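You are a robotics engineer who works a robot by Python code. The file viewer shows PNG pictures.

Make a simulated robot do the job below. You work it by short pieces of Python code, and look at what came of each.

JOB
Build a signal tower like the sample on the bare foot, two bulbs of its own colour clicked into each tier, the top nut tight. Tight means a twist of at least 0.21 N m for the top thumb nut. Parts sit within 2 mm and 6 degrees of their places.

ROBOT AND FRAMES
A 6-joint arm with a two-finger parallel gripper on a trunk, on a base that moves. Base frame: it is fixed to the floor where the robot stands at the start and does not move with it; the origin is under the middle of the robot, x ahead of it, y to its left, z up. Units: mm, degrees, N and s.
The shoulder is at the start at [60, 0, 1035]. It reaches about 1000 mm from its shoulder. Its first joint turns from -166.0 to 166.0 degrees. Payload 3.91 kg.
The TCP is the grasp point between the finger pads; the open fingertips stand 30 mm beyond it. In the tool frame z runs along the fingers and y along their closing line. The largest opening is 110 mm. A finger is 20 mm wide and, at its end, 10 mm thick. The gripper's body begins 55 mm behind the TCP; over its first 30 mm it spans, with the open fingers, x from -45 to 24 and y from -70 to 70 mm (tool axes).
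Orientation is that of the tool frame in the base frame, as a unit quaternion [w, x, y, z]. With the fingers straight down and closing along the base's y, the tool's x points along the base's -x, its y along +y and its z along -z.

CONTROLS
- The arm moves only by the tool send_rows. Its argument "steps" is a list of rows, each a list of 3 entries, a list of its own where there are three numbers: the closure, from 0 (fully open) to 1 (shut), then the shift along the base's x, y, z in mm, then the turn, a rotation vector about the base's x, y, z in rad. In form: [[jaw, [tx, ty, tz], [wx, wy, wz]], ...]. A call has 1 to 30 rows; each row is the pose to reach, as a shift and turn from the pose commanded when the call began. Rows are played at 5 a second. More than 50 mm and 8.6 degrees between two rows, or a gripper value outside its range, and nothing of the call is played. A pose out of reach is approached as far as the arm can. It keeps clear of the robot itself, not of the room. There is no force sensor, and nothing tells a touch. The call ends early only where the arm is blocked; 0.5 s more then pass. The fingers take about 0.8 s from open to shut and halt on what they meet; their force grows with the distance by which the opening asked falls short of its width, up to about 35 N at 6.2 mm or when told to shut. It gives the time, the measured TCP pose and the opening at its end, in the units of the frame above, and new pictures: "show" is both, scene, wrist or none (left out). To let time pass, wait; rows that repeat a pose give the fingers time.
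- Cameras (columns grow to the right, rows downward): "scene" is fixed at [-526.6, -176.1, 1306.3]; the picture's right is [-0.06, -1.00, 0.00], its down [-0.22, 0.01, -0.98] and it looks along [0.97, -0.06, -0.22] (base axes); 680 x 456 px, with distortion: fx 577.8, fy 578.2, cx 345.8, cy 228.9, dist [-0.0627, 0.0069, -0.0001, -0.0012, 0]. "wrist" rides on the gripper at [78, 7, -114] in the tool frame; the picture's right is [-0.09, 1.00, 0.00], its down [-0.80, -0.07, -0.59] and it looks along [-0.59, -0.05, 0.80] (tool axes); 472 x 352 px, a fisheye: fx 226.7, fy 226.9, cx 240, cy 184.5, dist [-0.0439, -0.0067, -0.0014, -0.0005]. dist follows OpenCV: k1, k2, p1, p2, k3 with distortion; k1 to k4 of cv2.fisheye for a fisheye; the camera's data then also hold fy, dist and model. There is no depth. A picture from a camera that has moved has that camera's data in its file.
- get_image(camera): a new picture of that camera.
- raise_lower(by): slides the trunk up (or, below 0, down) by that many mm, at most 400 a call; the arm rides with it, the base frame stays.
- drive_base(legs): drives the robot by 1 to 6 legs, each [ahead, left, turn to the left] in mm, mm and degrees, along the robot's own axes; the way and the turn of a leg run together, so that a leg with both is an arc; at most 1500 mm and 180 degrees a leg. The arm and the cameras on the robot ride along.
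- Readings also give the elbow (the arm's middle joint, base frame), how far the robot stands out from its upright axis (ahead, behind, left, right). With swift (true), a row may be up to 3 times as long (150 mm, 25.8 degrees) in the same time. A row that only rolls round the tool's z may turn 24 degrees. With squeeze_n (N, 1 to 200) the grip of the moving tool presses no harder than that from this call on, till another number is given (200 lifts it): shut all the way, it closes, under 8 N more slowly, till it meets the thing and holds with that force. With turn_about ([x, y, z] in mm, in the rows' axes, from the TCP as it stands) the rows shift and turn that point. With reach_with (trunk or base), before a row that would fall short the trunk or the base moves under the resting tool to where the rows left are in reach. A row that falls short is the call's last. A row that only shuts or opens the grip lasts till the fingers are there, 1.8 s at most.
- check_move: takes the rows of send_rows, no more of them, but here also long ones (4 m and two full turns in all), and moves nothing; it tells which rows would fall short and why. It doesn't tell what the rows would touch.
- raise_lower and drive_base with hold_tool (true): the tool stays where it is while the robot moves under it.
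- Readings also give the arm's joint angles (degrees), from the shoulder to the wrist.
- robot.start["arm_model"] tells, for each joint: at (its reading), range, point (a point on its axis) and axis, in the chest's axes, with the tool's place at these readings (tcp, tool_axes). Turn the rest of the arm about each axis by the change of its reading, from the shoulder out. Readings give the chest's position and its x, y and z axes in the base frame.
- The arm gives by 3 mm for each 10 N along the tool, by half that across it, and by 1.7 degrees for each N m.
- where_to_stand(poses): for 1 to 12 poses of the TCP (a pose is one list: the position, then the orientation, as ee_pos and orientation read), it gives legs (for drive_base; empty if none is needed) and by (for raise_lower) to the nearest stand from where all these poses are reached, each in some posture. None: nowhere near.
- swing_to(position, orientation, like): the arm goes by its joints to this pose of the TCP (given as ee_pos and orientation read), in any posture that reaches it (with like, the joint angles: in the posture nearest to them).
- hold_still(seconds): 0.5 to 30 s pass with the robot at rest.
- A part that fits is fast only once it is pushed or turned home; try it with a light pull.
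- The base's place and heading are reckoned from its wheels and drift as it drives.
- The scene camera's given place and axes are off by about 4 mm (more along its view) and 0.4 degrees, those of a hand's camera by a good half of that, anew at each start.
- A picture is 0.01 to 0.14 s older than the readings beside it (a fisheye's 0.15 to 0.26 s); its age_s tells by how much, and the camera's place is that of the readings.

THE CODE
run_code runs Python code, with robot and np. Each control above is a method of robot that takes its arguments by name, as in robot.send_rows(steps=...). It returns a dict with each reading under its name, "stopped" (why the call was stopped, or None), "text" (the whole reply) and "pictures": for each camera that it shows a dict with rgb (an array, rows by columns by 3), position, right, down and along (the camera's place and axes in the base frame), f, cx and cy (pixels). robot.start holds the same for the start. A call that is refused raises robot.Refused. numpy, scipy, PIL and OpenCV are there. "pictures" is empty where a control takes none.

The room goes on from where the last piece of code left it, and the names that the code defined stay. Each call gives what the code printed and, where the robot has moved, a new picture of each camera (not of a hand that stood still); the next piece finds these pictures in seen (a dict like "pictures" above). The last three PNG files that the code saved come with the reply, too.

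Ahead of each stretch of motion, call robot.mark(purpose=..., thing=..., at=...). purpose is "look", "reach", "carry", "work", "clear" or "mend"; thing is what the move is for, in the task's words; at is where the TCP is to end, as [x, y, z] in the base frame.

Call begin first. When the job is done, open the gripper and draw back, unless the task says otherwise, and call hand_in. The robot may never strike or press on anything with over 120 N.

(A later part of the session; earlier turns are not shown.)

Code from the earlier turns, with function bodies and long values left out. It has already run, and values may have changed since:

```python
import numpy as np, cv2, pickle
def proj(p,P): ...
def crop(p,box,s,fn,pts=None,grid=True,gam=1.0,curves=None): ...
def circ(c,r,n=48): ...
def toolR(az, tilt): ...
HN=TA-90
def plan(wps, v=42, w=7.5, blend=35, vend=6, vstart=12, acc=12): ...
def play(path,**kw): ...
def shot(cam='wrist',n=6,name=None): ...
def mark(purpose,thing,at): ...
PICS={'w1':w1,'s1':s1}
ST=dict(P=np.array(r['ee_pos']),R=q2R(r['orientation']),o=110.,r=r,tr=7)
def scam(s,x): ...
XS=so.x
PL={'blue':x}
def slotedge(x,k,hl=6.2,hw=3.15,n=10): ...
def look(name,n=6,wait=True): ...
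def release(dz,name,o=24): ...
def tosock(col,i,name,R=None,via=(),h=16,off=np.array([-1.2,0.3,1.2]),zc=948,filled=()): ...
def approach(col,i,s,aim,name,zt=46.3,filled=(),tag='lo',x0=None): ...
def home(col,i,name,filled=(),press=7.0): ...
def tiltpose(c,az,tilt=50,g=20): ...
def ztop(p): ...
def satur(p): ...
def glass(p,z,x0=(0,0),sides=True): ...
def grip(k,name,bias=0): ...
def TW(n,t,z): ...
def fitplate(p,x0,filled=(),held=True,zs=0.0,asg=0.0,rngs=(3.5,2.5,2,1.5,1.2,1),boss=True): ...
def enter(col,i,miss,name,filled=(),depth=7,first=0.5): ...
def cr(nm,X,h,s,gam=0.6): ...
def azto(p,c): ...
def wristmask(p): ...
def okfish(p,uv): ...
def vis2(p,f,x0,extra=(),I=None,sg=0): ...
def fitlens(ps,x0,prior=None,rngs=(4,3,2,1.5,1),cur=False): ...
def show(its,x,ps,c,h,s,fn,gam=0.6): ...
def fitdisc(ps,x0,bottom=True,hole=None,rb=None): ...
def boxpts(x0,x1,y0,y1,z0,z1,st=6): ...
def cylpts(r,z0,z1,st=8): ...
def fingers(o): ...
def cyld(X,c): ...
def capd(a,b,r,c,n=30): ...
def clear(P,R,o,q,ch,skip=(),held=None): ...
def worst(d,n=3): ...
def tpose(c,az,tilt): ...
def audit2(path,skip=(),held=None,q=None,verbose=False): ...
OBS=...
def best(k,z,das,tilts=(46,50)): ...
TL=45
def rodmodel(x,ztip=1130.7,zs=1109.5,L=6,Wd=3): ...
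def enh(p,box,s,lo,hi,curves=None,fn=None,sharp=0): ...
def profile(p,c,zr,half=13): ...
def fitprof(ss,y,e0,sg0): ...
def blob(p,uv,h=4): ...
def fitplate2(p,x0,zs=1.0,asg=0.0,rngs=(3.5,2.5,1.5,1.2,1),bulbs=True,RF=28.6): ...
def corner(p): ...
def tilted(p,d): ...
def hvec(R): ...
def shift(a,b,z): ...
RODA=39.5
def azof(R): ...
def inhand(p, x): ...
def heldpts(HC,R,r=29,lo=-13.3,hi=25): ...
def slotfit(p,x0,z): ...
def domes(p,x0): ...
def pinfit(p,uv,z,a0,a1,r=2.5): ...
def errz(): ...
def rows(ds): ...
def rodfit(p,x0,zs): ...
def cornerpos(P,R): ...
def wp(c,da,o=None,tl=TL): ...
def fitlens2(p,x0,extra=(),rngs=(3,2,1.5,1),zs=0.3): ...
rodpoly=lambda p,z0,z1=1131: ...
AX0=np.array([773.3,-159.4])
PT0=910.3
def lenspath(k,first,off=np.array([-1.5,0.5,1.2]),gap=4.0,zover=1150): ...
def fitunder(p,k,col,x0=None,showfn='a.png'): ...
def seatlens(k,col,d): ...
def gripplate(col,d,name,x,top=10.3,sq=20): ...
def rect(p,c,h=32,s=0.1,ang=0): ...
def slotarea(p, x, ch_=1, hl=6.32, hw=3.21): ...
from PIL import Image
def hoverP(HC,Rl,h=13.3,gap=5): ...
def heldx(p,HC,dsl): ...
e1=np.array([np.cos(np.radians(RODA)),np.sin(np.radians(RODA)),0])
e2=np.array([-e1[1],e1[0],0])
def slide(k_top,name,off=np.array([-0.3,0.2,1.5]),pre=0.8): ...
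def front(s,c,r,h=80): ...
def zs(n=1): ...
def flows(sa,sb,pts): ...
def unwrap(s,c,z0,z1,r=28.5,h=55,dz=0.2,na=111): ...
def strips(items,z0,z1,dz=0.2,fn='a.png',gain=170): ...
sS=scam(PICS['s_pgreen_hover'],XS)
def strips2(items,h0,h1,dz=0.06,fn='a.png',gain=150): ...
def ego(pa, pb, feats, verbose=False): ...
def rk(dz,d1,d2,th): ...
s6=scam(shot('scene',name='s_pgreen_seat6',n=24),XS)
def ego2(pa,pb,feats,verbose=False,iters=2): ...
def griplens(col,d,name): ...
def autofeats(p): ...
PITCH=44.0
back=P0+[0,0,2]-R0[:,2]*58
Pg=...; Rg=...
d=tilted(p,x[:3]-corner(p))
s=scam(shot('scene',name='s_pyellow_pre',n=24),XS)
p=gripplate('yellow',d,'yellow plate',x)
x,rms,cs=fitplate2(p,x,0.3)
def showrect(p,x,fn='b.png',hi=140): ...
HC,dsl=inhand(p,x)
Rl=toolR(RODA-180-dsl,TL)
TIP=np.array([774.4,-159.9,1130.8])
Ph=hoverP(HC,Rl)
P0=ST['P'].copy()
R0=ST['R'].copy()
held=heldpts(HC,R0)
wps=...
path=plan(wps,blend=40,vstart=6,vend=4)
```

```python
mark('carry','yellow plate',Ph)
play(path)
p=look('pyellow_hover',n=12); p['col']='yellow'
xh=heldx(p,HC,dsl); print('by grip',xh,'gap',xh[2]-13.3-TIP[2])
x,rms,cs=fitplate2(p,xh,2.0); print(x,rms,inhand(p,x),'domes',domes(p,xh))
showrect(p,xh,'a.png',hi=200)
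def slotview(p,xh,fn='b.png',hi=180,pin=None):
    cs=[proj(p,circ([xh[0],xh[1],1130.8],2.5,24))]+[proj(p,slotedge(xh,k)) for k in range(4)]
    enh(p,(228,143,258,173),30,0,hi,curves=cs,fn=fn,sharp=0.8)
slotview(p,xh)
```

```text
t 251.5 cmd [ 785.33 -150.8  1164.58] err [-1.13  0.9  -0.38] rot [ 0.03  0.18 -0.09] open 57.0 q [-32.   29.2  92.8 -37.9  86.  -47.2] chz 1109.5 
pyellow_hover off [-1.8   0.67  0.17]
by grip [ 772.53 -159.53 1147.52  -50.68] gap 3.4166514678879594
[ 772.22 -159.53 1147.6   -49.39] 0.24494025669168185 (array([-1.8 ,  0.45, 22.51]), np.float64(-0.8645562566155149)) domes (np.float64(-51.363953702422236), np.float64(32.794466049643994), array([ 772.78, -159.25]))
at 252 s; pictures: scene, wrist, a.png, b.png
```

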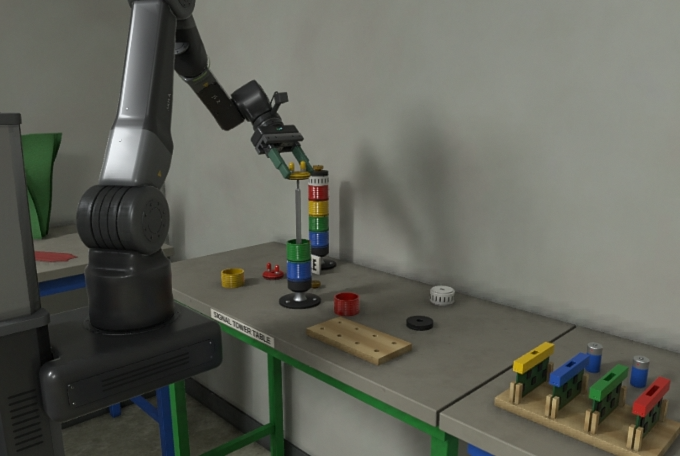

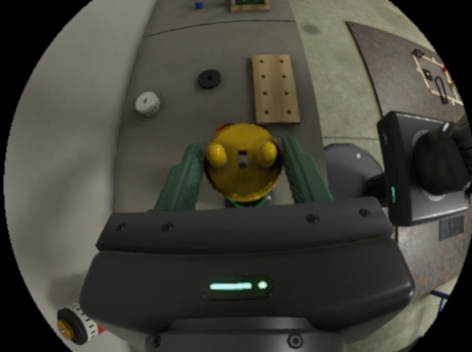

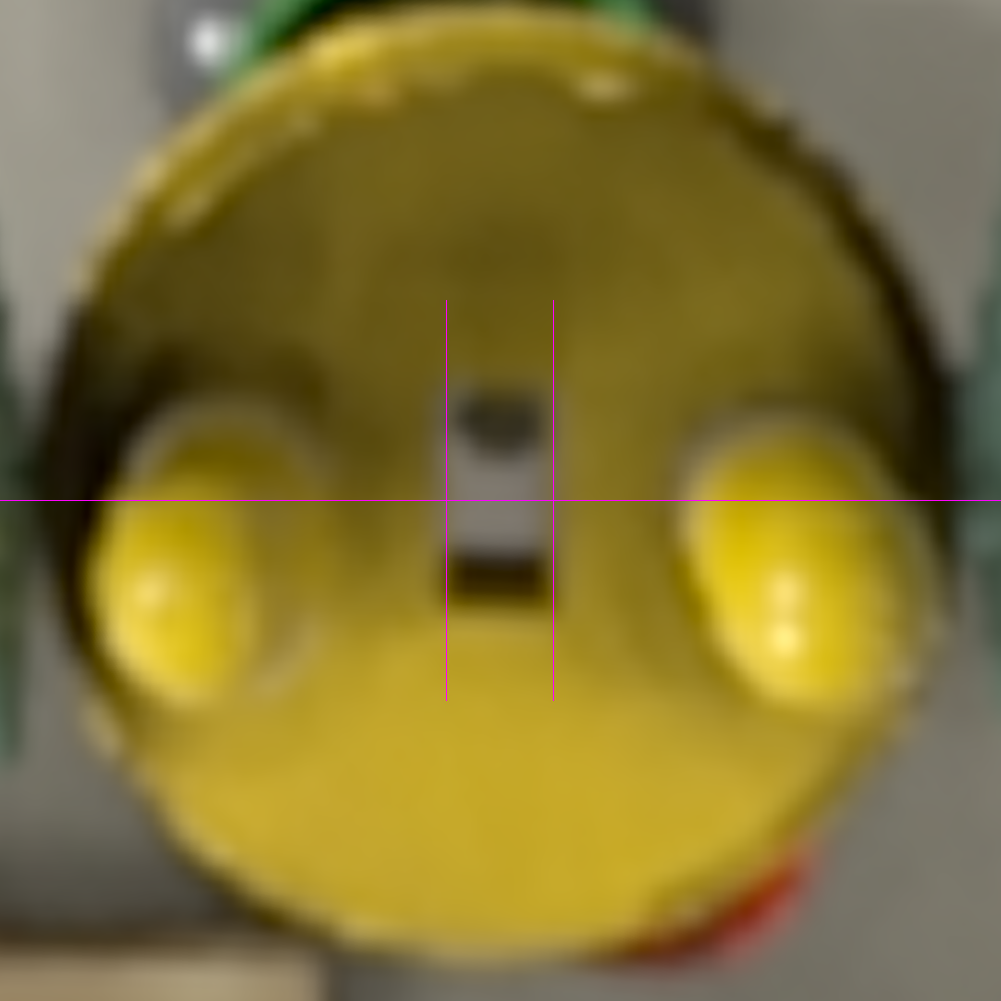

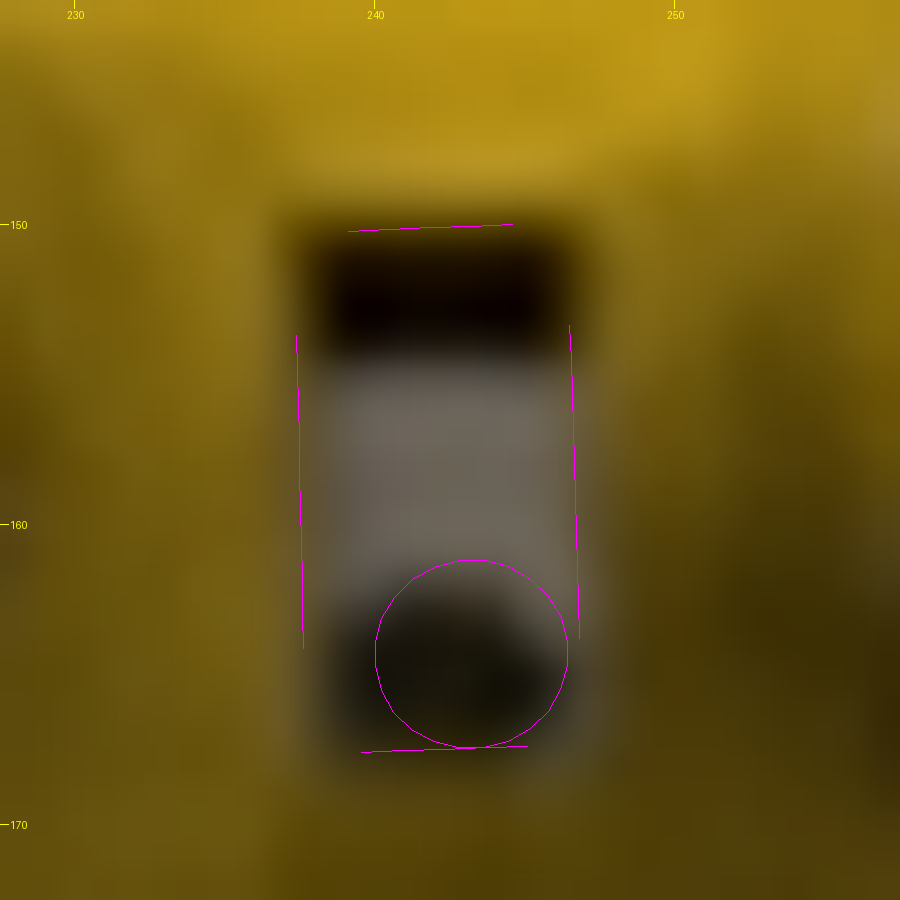

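```python
a0=azof(p['Rm'])
y,rms,c=pinfit(p,(242.2,165),1130.8,a0-70,a0+70); d=tilted(p,y-xh[:3]); print(y,rms,d)
assert abs(d[0])<2 and abs(d[1])<1.5
mark('carry','yellow plate',ST['P']+shift(d[0],d[1],-22))
rows([(d[0],d[1],-1.5),(d[0],d[1],-5),(d[0],d[1],-8.5)])
print('errz',errz())
if errz()<3.2:
    rows([(0,0,-6),(0,0,-12.5)])
p=look('pyellow_pin',n=10); p['col']='yellow'
xh=heldx(p,HC,dsl); print('by grip',xh,'bottom',xh[2]-13.3)
crop(p,(190,105,295,205),10,'a.png',gam=0.8); slotview(p,xh)
```

```text
[ 773.58 -159.84 1130.8 ] 0.16082696245218842 [ -0.59  -0.98 -16.72]
t 253.0 cmd [ 786.42 -151.14 1156.08] err [-0.82  2.04 -0.08] rot [ 0.03  0.18 -0.09] open 57.0 q [-32.1  30.   93.2 -37.8  85.1 -46.4] chz 1109.5 
errz -0.07903972906456147
t 253.9 cmd [ 786.42 -151.14 1143.58] err [-0.12  2.04  0.32] rot [ 0.03  0.18 -0.09] open 57.0 q [-32.1  31.1  94.1 -38.   83.5 -45.2] chz 1109.5 
pyellow_pin off [-0.05  1.94 -0.18]
by grip [ 775.37 -158.6  1126.16  -50.66] bottom 1112.8607227911402
at 254 s; pictures: scene, wrist, a.png, b.png
```

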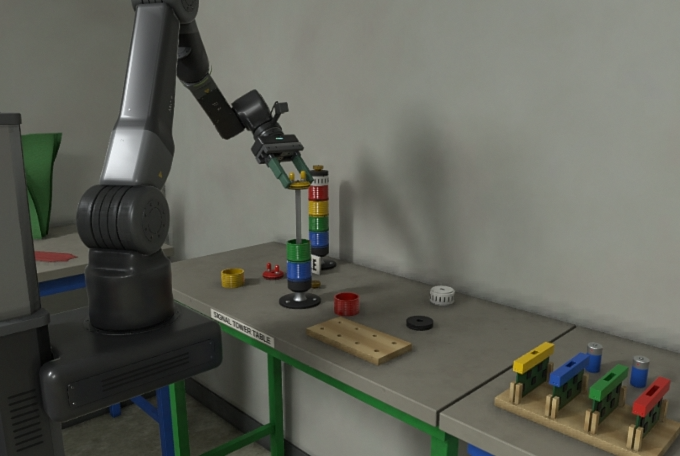

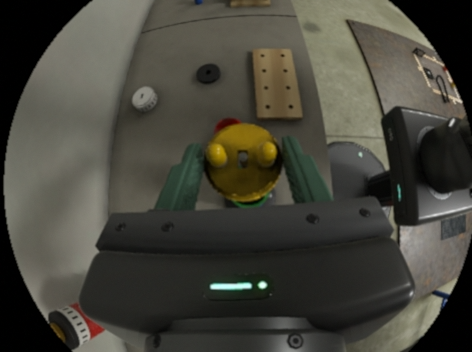

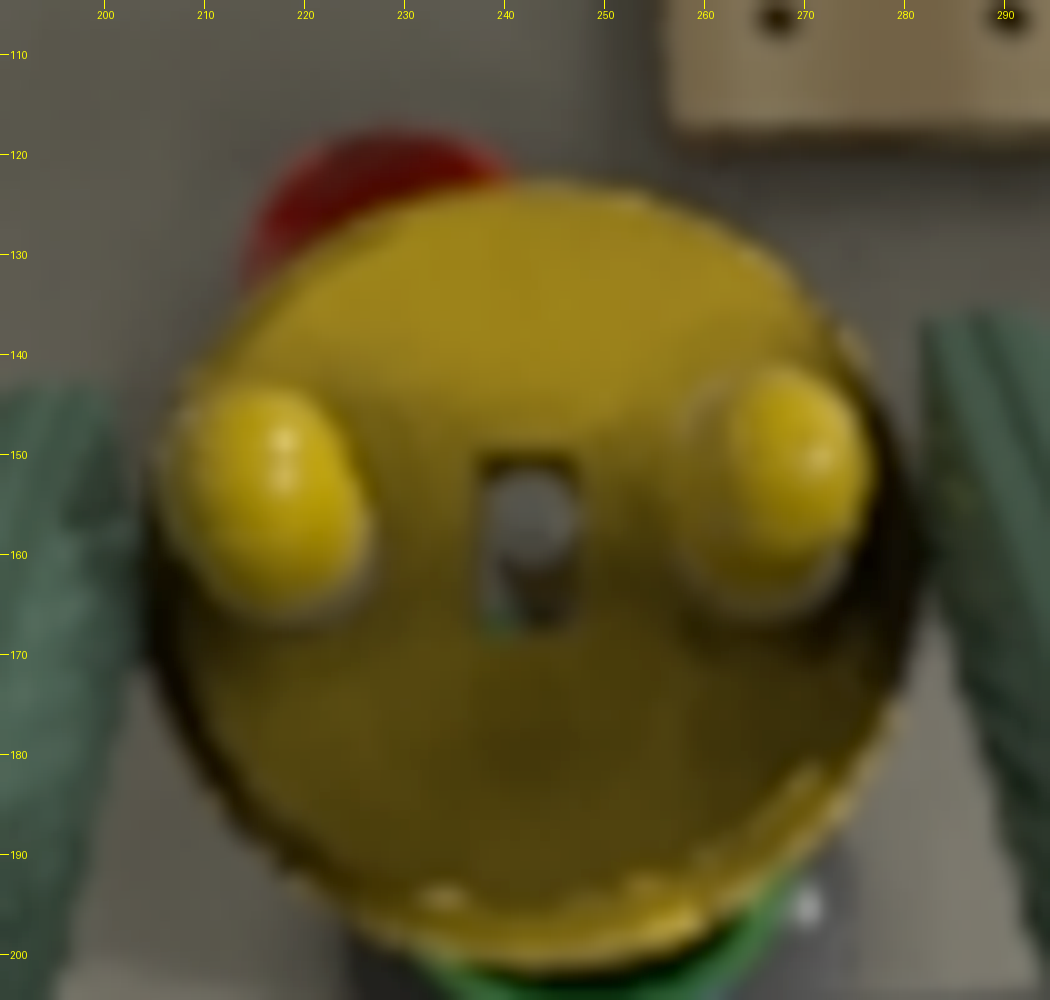

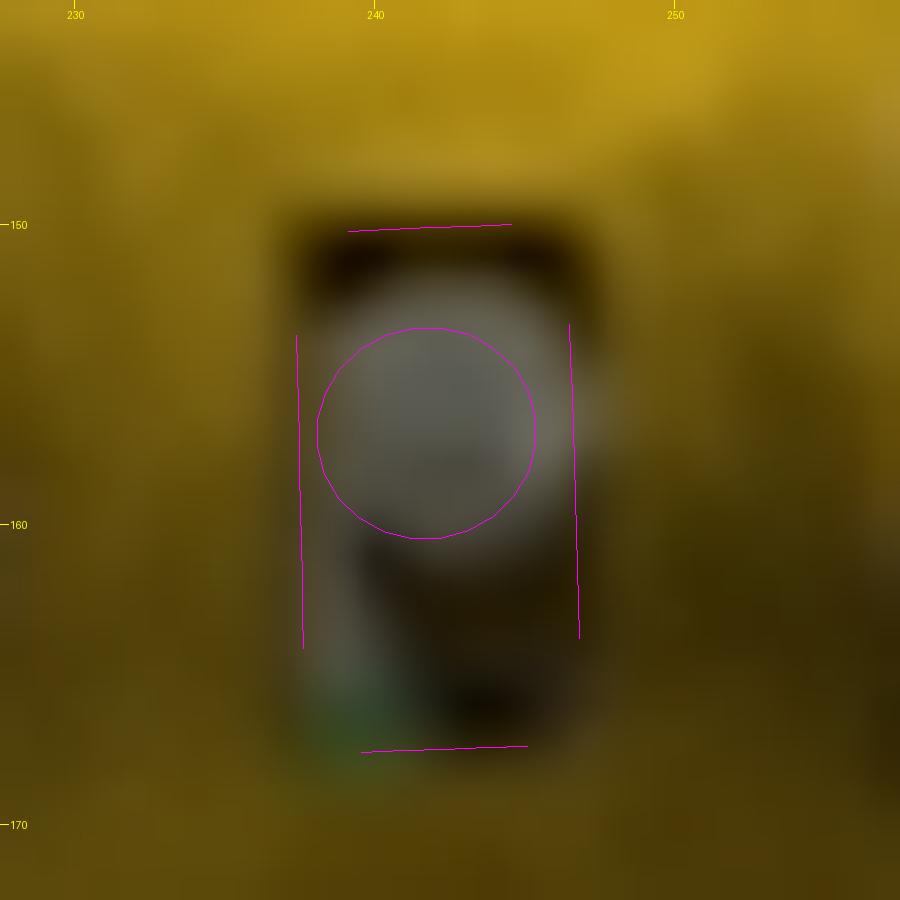

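```python
rows([(0.45,0.65,-3),(0.45,0.65,-6),(0.45,0.65,-9)])
print('errz',errz())
ok=errz()<2.6
if ok:
    rows([(0,0,-4),(0,0,-8)]); print('errz',errz()); ok=errz()<2.8
if ok:
    print('cmd plate',ST['P']+ST['R']@HC)
    slide(PT0+2*PITCH,'yellow plate',off=np.array([-0.6,0.7,0]),pre=1.3)
p=look('pyellow_seat',n=10); p['col']='yellow'
xh=heldx(p,HC,dsl); print('by grip',xh,'seat',PT0+2*PITCH)
s=scam(shot('scene',name='s_pyellow_seat',n=24),XS)
sG=scam(PICS['s_lgreen_pre'],XS)
strips2([(sG,AX0,PT0+44),(s,AX0,PT0+88),(s6,AX0,PT0+44)],-24,22,gain=190)
u,v=proj(s,[773,-159,PT0+2*PITCH])[0].round()
enh(s,(u-20,v-20,u+20,v+25),20,0,200,fn='b.png',sharp=0.5)
```

```text
t 255.3 cmd [ 785.65 -150.95 1134.58] err [-1.55  1.45 -0.18] rot [ 0.03  0.18 -0.09] open 57.0 q [-31.9  31.6  94.8 -38.1  82.5 -44.5] chz 1109.5 
errz -0.17903972906447052
t 256.2 cmd [ 785.65 -150.95 1126.58] err [-1.25  1.25  0.82] rot [-0.11  0.25 -0.07] open 57.0 q [-32.   32.3  95.3 -38.2  81.6 -43.7] chz 1109.5 
errz 0.8209602709355295
cmd plate [ 774.72 -160.35 1109.3 ]
rows 9 ok True [('tower', 30), ('l_red', 145), ('nut', 147), ('p_red', 172), ('sample', 173)] qend [-31.  44. 100. -41.  69. -33.] max dq [0. 2. 1. 1. 3. 2.]
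(True, np.float64(29.645091552197556), array([-31.44,  43.82, 100.1 , -41.28,  68.54, -33.35])) [ 785.65 -150.95 1126.58] [ 784.83 -150.7  1014.28]
t 258.1 cmd [ 784.83 -150.7  1014.28] err [-0.83  0.2   4.72] rot [-0.39  0.14 -0.18] open 57.0 q [-31.7  43.4 100.2 -41.3  69.2 -33. ] chz 1109.7 
pyellow_seat off [-0.03 -0.36  3.97]
by grip [ 773.84 -160.63 1001.08  -50.16] seat 998.3
at 259 s; pictures: scene, wrist, a.png, b.png
```

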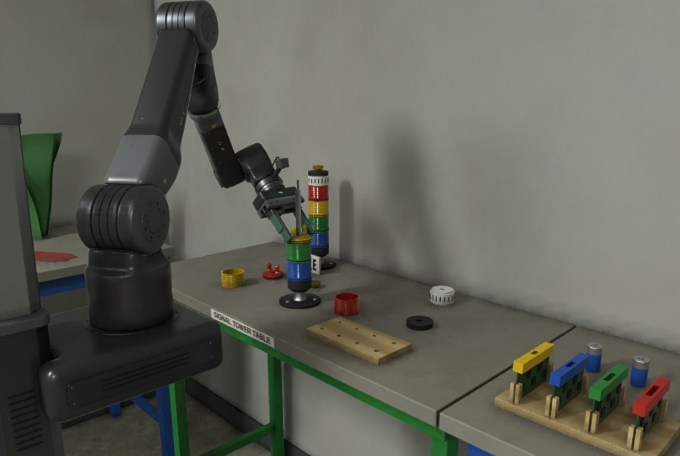

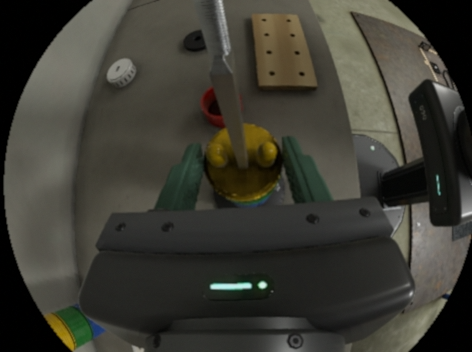

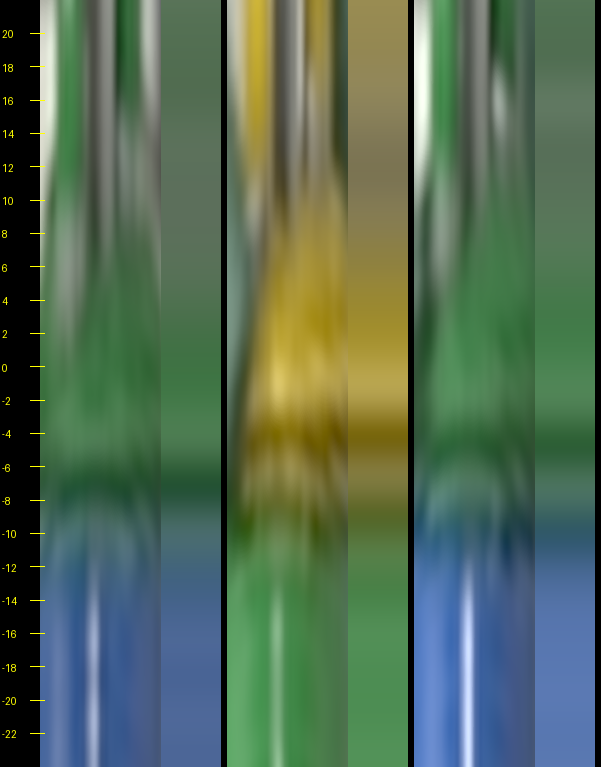

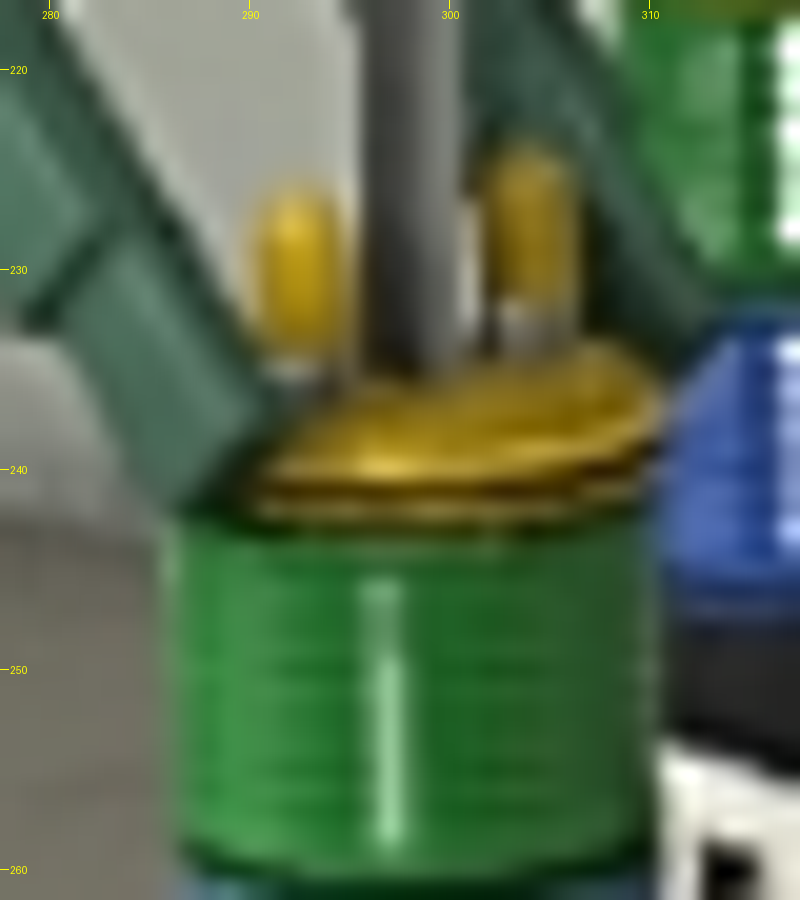

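```python
Pc=ST['P'].copy(); R=ST['R'].copy(); pa=p; sa=s
def wig(seq): return [(Pc+e1*a+e2*b+[0,0,z],R,0) for a,b,z in seq]
sq=wig([(0,0.2,1.8),(-0.3,0.7,2.0),(-0.5,1.3,2.0),(-0.3,1.8,1.8),(0,1.3,0.7),(0,1.0,-0.5)])
mark('work','yellow plate',sq[-1][0]); play(sq)
def seatcheck(name,k,col):
    p=look(name,n=10); xh=heldx(p,HC,dsl); print('by grip',xh,'seat',PT0+k*PITCH)
    y,e=ego2(pa,p,autofeats(pa)); print('ego',y,e,'e1,e2',round(y[:3]@e1,2),round(y[:3]@e2,2))
    flows(pa,p,[('domeL',(215,153),7),('domeR',(268,150),7)])
    s=scam(shot('scene',name='s_'+name,n=24),XS)
    strips2([(sG,AX0,PT0+44),(s,AX0,PT0+k*PITCH),(sa,AX0,PT0+k*PITCH)],-24,22,gain=190)
    u,v=proj(s,[773,-159,PT0+k*PITCH])[0].round()
    enh(s,(u-20,v-20,u+20,v+25),20,0,200,fn='b.png',sharp=0.5); return p,s
p,s=seatcheck('pyellow_seat2',2,'yellow')
```

```text
t 260.1 cmd [ 784.2  -149.93 1013.78] err [-1.3   0.43  1.82] rot [-0.19 -0.01  0.15] open 57.0 q [-31.7  43.3 100.7 -41.5  68.6 -32.9] chz 1109.6 
pyellow_seat2 off [-1.16 -0.11  1.54]
by grip [ 772.11 -159.54  998.08  -50.2 ] seat 998.3
ego [-1.36  0.59 -2.11  0.35 -0.16  0.28] 5.07 e1,e2 -0.67 1.32
domeL [0.3  1.27]
domeR [ 0.16 -0.17]
at 261 s; pictures: scene, wrist, a.png, b.png
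```

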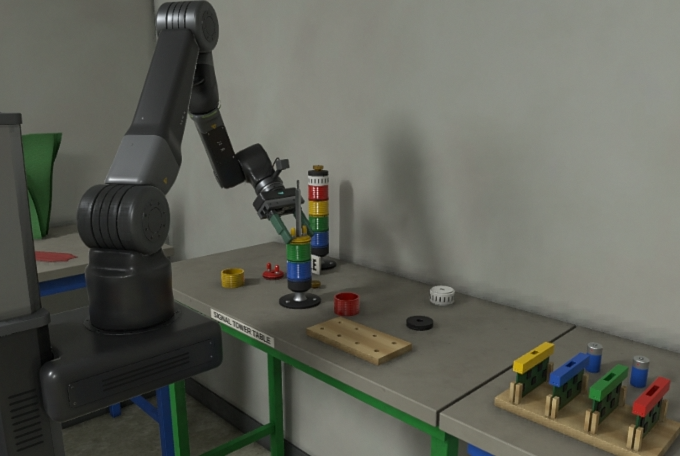

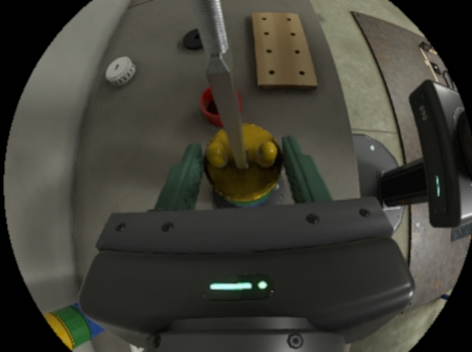

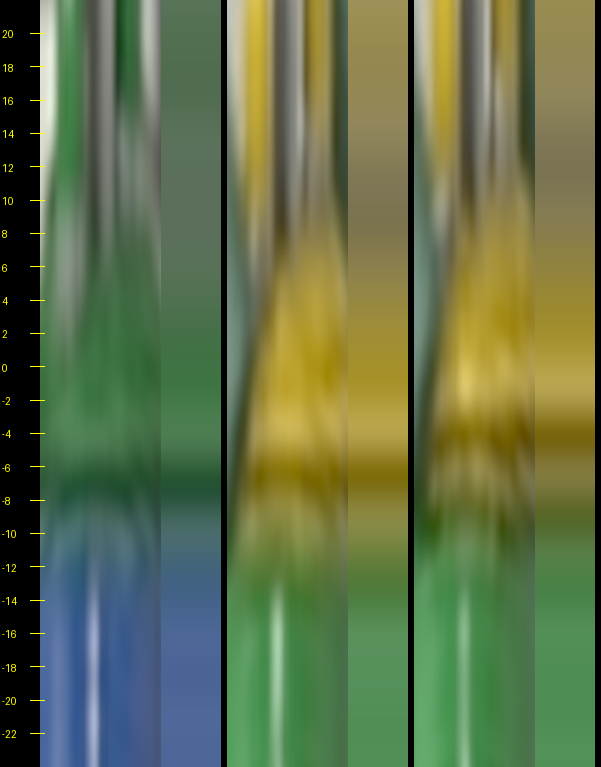

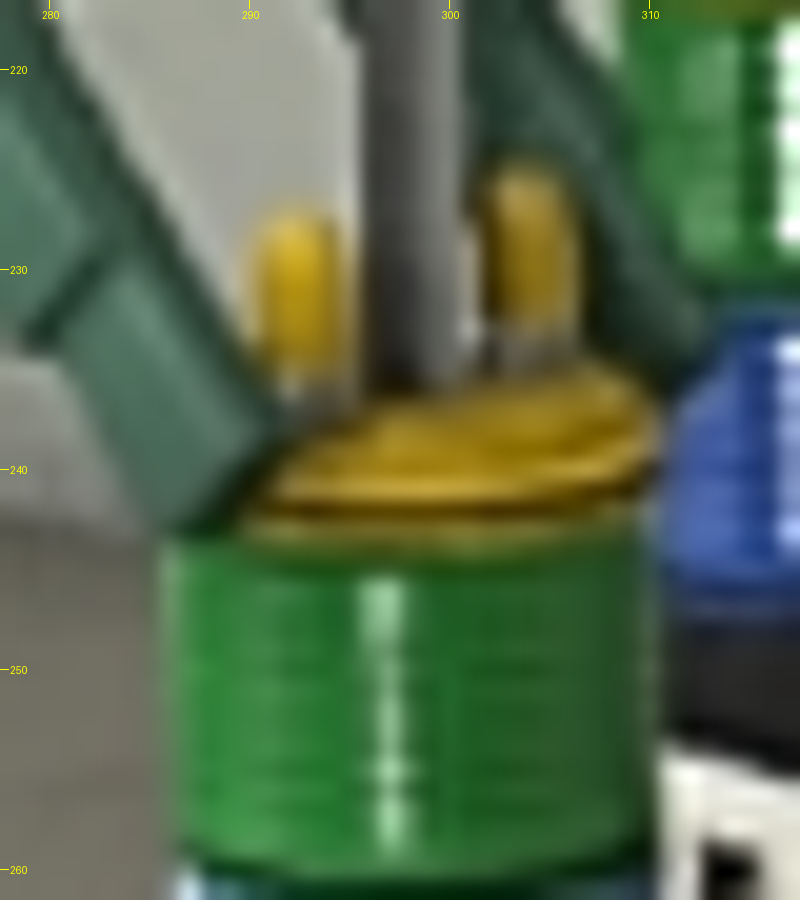

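```python
OBS['tower']=[OBS['tower'][0],(773,-159.3,29,998),OBS['tower'][2],(773,-159.3,22,1029)]
P0=ST['P'].copy(); R0=ST['R'].copy()
back=P0+[0,0,1]-R0[:,2]*58
da=-88
Pg,Rg=tpose([920,14,860],HN+da,TL)
wps=[(back,R0,76),(np.array([880,-45,1030.]),Rg,76),(Pg+[0,0,60],Rg,76),(Pg,Rg,76)]
path=plan(wps,blend=45,vstart=8,vend=5)
print(da,len(path),audit2(path[3:],skip=('l_yellow',)))
best('l_yellow',849,[da],tilts=(45,))
```

```text
rows 9 ok True [('p_red', 38), ('l_yellow', 53), ('table', 55), ('tower', 64), ('sign', 156)] qend [-54.  65.  78. -27.  76. -23.] max dq [10.  4.  9.  8. 11.  2.]
-88 12 (True, np.float64(37.67566348921618), array([-53.97,  65.3 ,  77.99, -27.04,  76.25, -22.56]))
l_yellow 45 -88 [([-54, 67, 78, -27, 75, -22], [('p_red', 38), ('table', 44), ('sign', 154)])]
at 261 s; pictures: none, as the robot has not moved
```

```python
mark('clear','yellow plate',back)
play([(P0+[0,0,0.8],R0,76)]) if False else play([(P0,R0,76)])
path=plan(wps,blend=45,vstart=8,vend=5)
mark('reach','yellow lens',Pg)
play(path)
p=look('lyellow_pre',n=8)
x,rms,cs=fitlens2(p,np.array([920,14,876.]),zs=0.3); d=tilted(p,x[:3]-corner(p)); print(x,rms,d)
crop(p,(180,95,305,210),8,'a.png',gam=0.8,curves=cs)
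s=scam(shot('scene',name='s_lyellow_pre',n=24),XS); sY=s
strips([(sS,(1078,-216)),(s,AX0)],885,1030,dz=0.15,fn='b.png',gain=200)
```

```text
t 261.4 cmd [ 784.2  -149.93 1013.78] err [-1.9  -0.27  1.32] rot [0.18 0.02 0.14] open 76.1 q [-31.5  43.3 100.8 -41.2  68.3 -33.5] chz 1109.0 
t 264.2 cmd [930.43  23.55 888.28] err [-2.23  2.05  1.12] rot [-0.03  0.3  -0.01] open 76.1 q [-54.1  65.   78.4 -26.8  76.4 -22.5] chz 1110.2 
lyellow_pre off [-2.15  1.69  1.09]
[919.04  14.19 877.03] 0.2078499108365042 [ 0.07 -1.99 15.91]
at 265 s; pictures: scene, wrist, a.png, b.png
```

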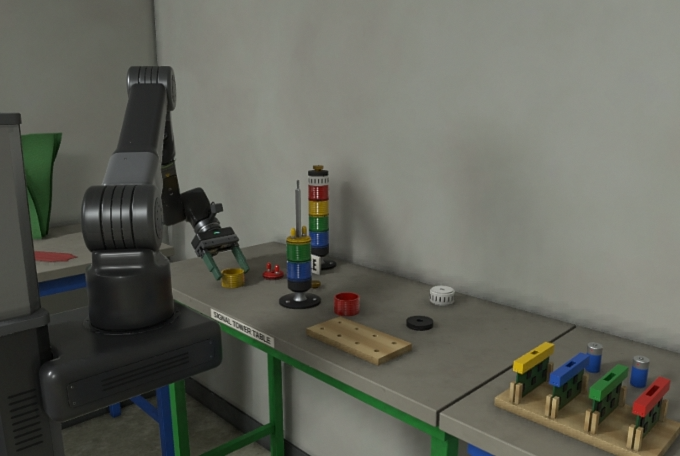

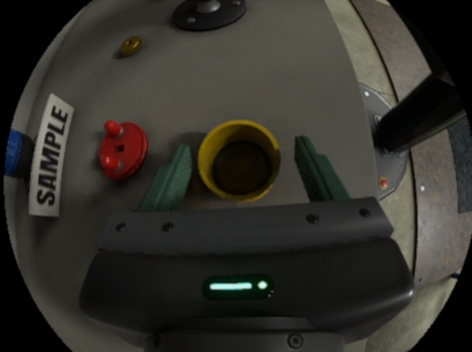

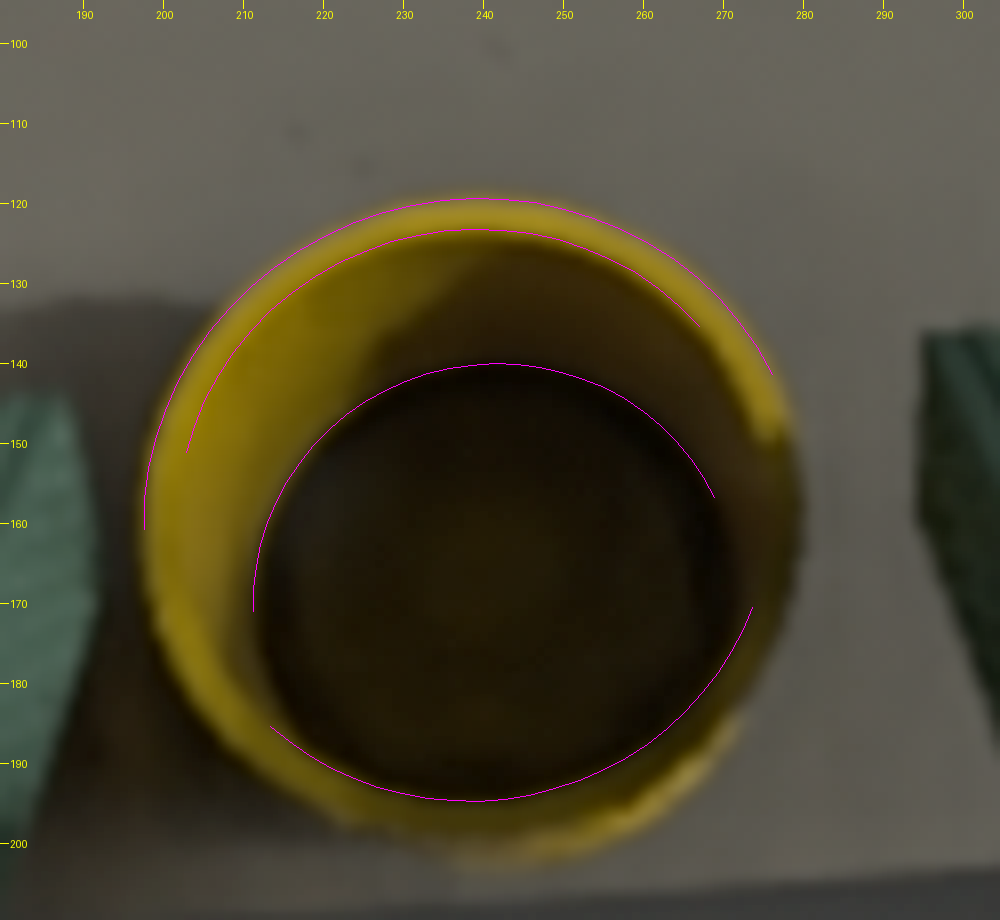

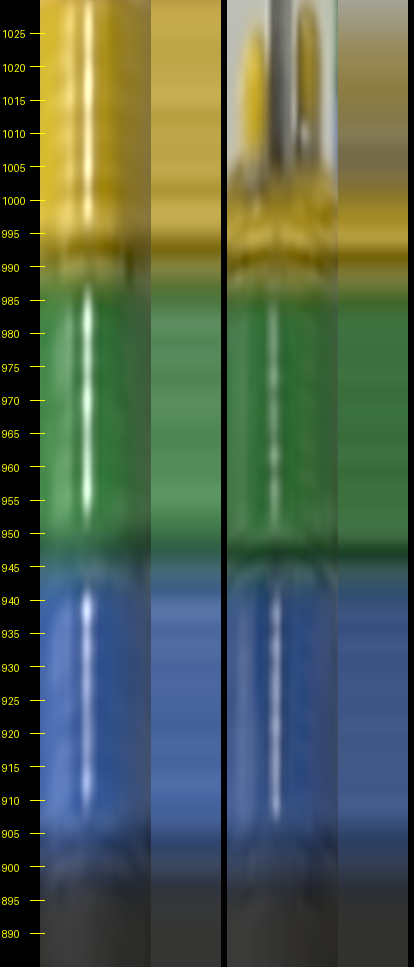

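```python
HC=griplens('yellow',d,'yellow lens'); print(HC)
OBS.pop('l_yellow',None)
P0=ST['P'].copy(); R0=ST['R'].copy(); Rl=R0
def lenspath2(k,first,off=np.array([-1.3,0.5,1.0]),gap=2.0):
    tgt=np.r_[AX0+[0.2,-0.2],PT0+k*PITCH+gap+36]-Rl@HC-off
    path=plan(first+[(tgt*[1,1,0]+[0,0,1208],Rl,None),(tgt+[0,0,8],Rl,None)],blend=50,vstart=6,vend=8)+[(tgt+[0,0,3],Rl,0),(tgt,Rl,0)]
    print(len(path),audit2(path[1:]))
    for P,R,o in path[-12:]:
        c=P+R@HC; print(np.round(c-[0,0,36],1),round(np.hypot(*(c[:2]-AX0)),1))
    return path,tgt
path,tgt=lenspath2(2,[(P0+[0,0,70],R0,None),(np.array([850,-75,1155.]),R0,None)])
```

```text
t 266.5 cmd [931.73  22.04 877.39] err [0.27 0.86 2.31] rot [ 0.07  0.34 -0.05] open 56.6 q [-53.9  66.5  77.4 -27.   75.9 -22.4] chz 1110.1 
lyellow_grip off [-0.34  0.97  1.55]
[919.92  12.87 877.82] 0.2430314246233827 [ 1.06  0.26 27.11]
[ 9.98  0.26 11.65]
rows 19 ok True [('tower', 4), ('p_red', 48), ('table', 78), ('sign', 159), ('l_red', 163)] qend [-32.  41. 100. -41.  70. -36.] max dq [4. 4. 3. 2. 4. 4.]
20 (True, np.float64(4.28549056481458), array([-31.64,  41.23,  99.85, -40.94,  70.36, -35.67]))
[ 838.2  -85.5 1109.1] 98.4
[ 818.7 -108.5 1133.6] 68.2
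[ 796.5 -134.5 1151.9] 34.0
[ 781.1 -152.6 1151.6] 10.4
[ 774.9 -159.9 1127.5] 1.7
[ 774.8 -160.1 1090.6] 1.7
[ 774.8 -160.1 1059.9] 1.7
[ 774.8 -160.1 1035.8] 1.7
[ 774.8 -160.1 1018.2] 1.7
[ 774.8 -160.1 1007.3] 1.7
[ 774.8 -160.1 1002.3] 1.7
[ 774.8 -160.1  999.3] 1.7
at 267 s; pictures: scene, wrist, a.png
```

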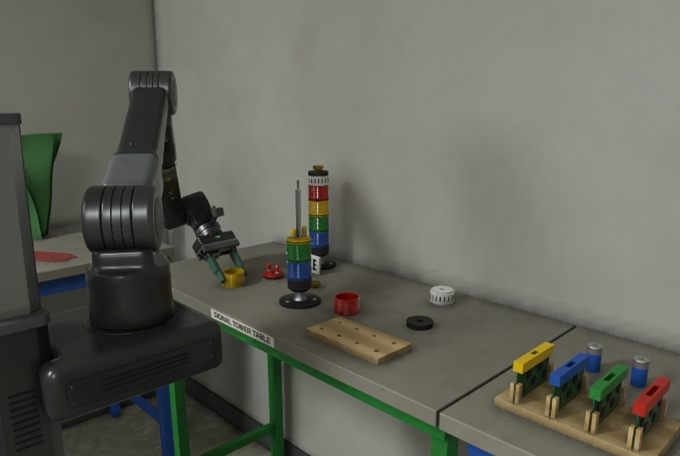

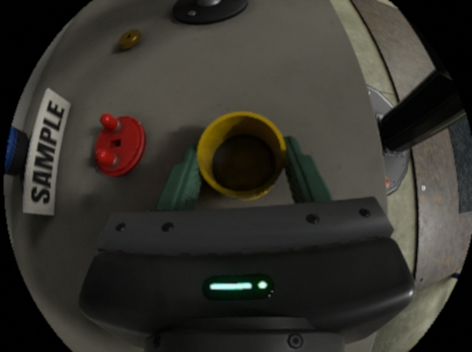

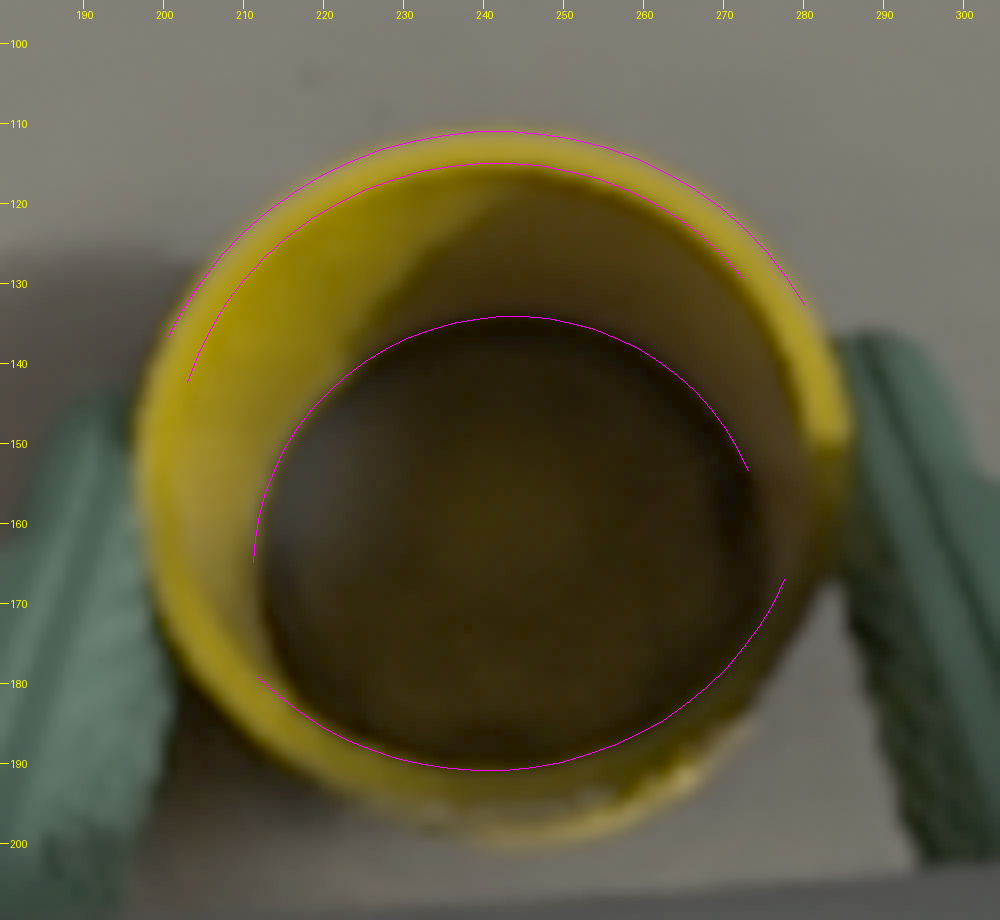

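```python
import io,contextlib
with contextlib.redirect_stdout(io.StringIO()):
    path,tgt=lenspath2(2,[(P0+[0,0,70],R0,None),(np.array([850,-75,1155.]),R0,None)],off=np.array([-0.5,0.4,1.0]),gap=2.0)
mark('carry','yellow lens',tgt)
play(path)
def lenscheck(name,k,col,sa=None):
    p=look(name,n=12)
    x,d=fitunder(p,k,col); print('gap',(p['Pm']+p['Rm']@HC)[2]-36-(PT0+k*PITCH))
    s=scam(shot('scene',name='s_'+name,n=20),XS); u,v=proj(s,[773,-159,PT0+k*PITCH])[0].round()
    if sa is not None: flows(sa,s,[('body',(int(u-20),int(v-43)),10),('finger',(int(u-13),int(v-11)),6),('lens top',(int(u+5),int(v-14)),3)])
    enh(s,(u-20,v-25,u+20,v+25),18,0,200,fn='b.png',sharp=0.5); return p,s,d
pa,sa,d=lenscheck('lyellow_low',2,'yellow')
```

```text
t 271.2 cmd [ 785.45 -149.85 1036.48] err [-1.15  0.55  0.72] rot [-0.05  0.52 -0.18] open 56.6 q [-31.9  41.  100.1 -40.8  70.8 -35.6] chz 1109.8 
lyellow_low off [-1.35  0.37  0.57]
lens [ 772.69 -159.64 1035.98] 0.17 by grip [ 772.65 -159.63 1035.93] plate by rings [ 772.74 -159.9   998.3   128.85] 0.28 plate from lens [ 0.11 -0.27 -1.63]
gap 1.628497922383076
at 272 s; pictures: scene, wrist, a.png, b.png
```

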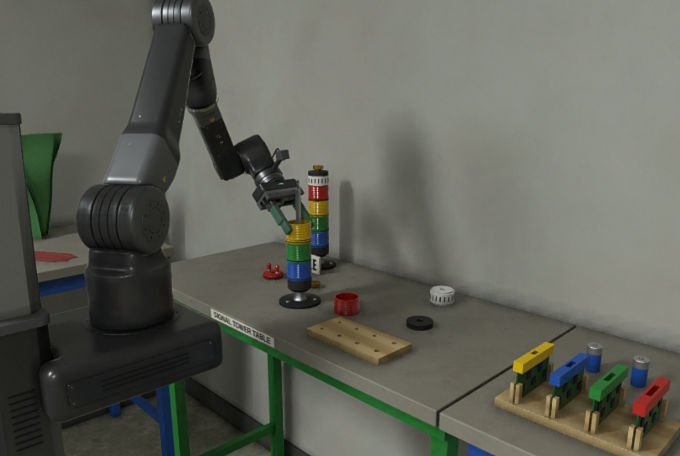

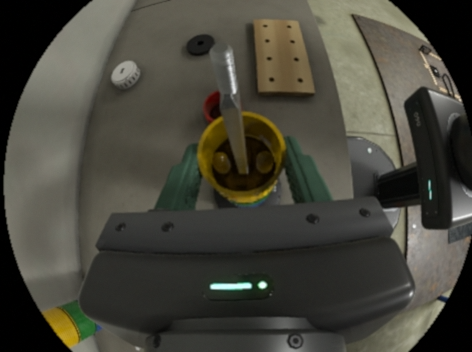

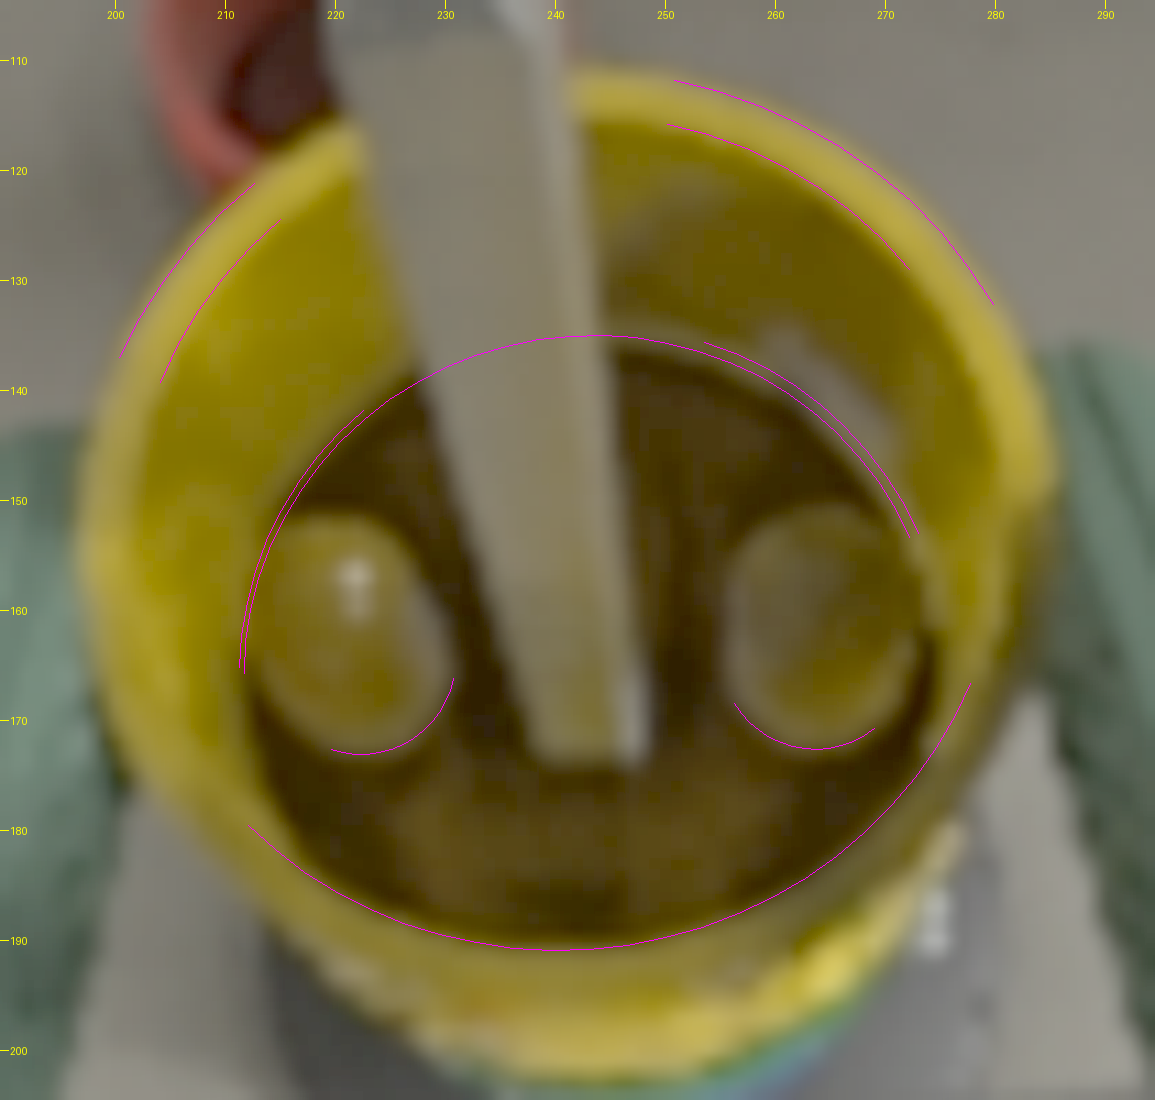

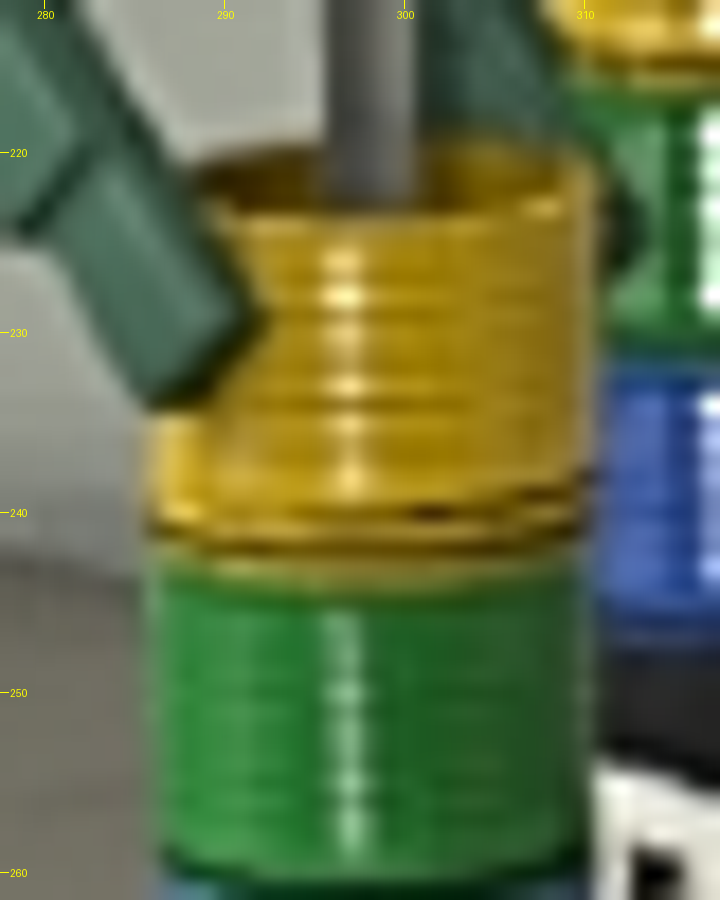

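```python
mark('carry','yellow lens',ST['P']+shift(-0.25,0.1,-5))
rows([(-0.25,0.1,-1),(-0.25,0.1,-2.6),(-0.25,0.1,-4.0),(-0.25,0.1,-5.0)])
p,s,d=lenscheck('lyellow_seat',2,'yellow',sa)
strips2([(scam(PICS['s_lgreen_seat'],XS),AX0,PT0+44),(s,AX0,PT0+88),(sa,AX0,PT0+88)],-16,40,dz=0.07,fn='c.png',gain=200)
```

```text
t 273.0 cmd [ 785.57 -149.61 1031.48] err [-0.67  1.81  2.22] rot [-0.26  0.49 -0.06] open 56.7 q [-32.   41.4 100.1 -40.9  70.6 -35.1] chz 1109.7 
lyellow_seat off [-0.29  1.44  1.97]
lens [ 773.63 -158.5  1032.55] 0.23 by grip [ 773.81 -158.33 1032.44] plate by rings [ 773.53 -159.46  998.3   129.  ] 0.27 plate from lens [ 0.97 -0.64  1.86]
gap -1.8600314353593603
body [-0.5   1.64]
finger [-0.57  1.11]
lens top [0.2  1.46]
at 274 s; pictures: scene, wrist, a.png, b.png, c.png
```

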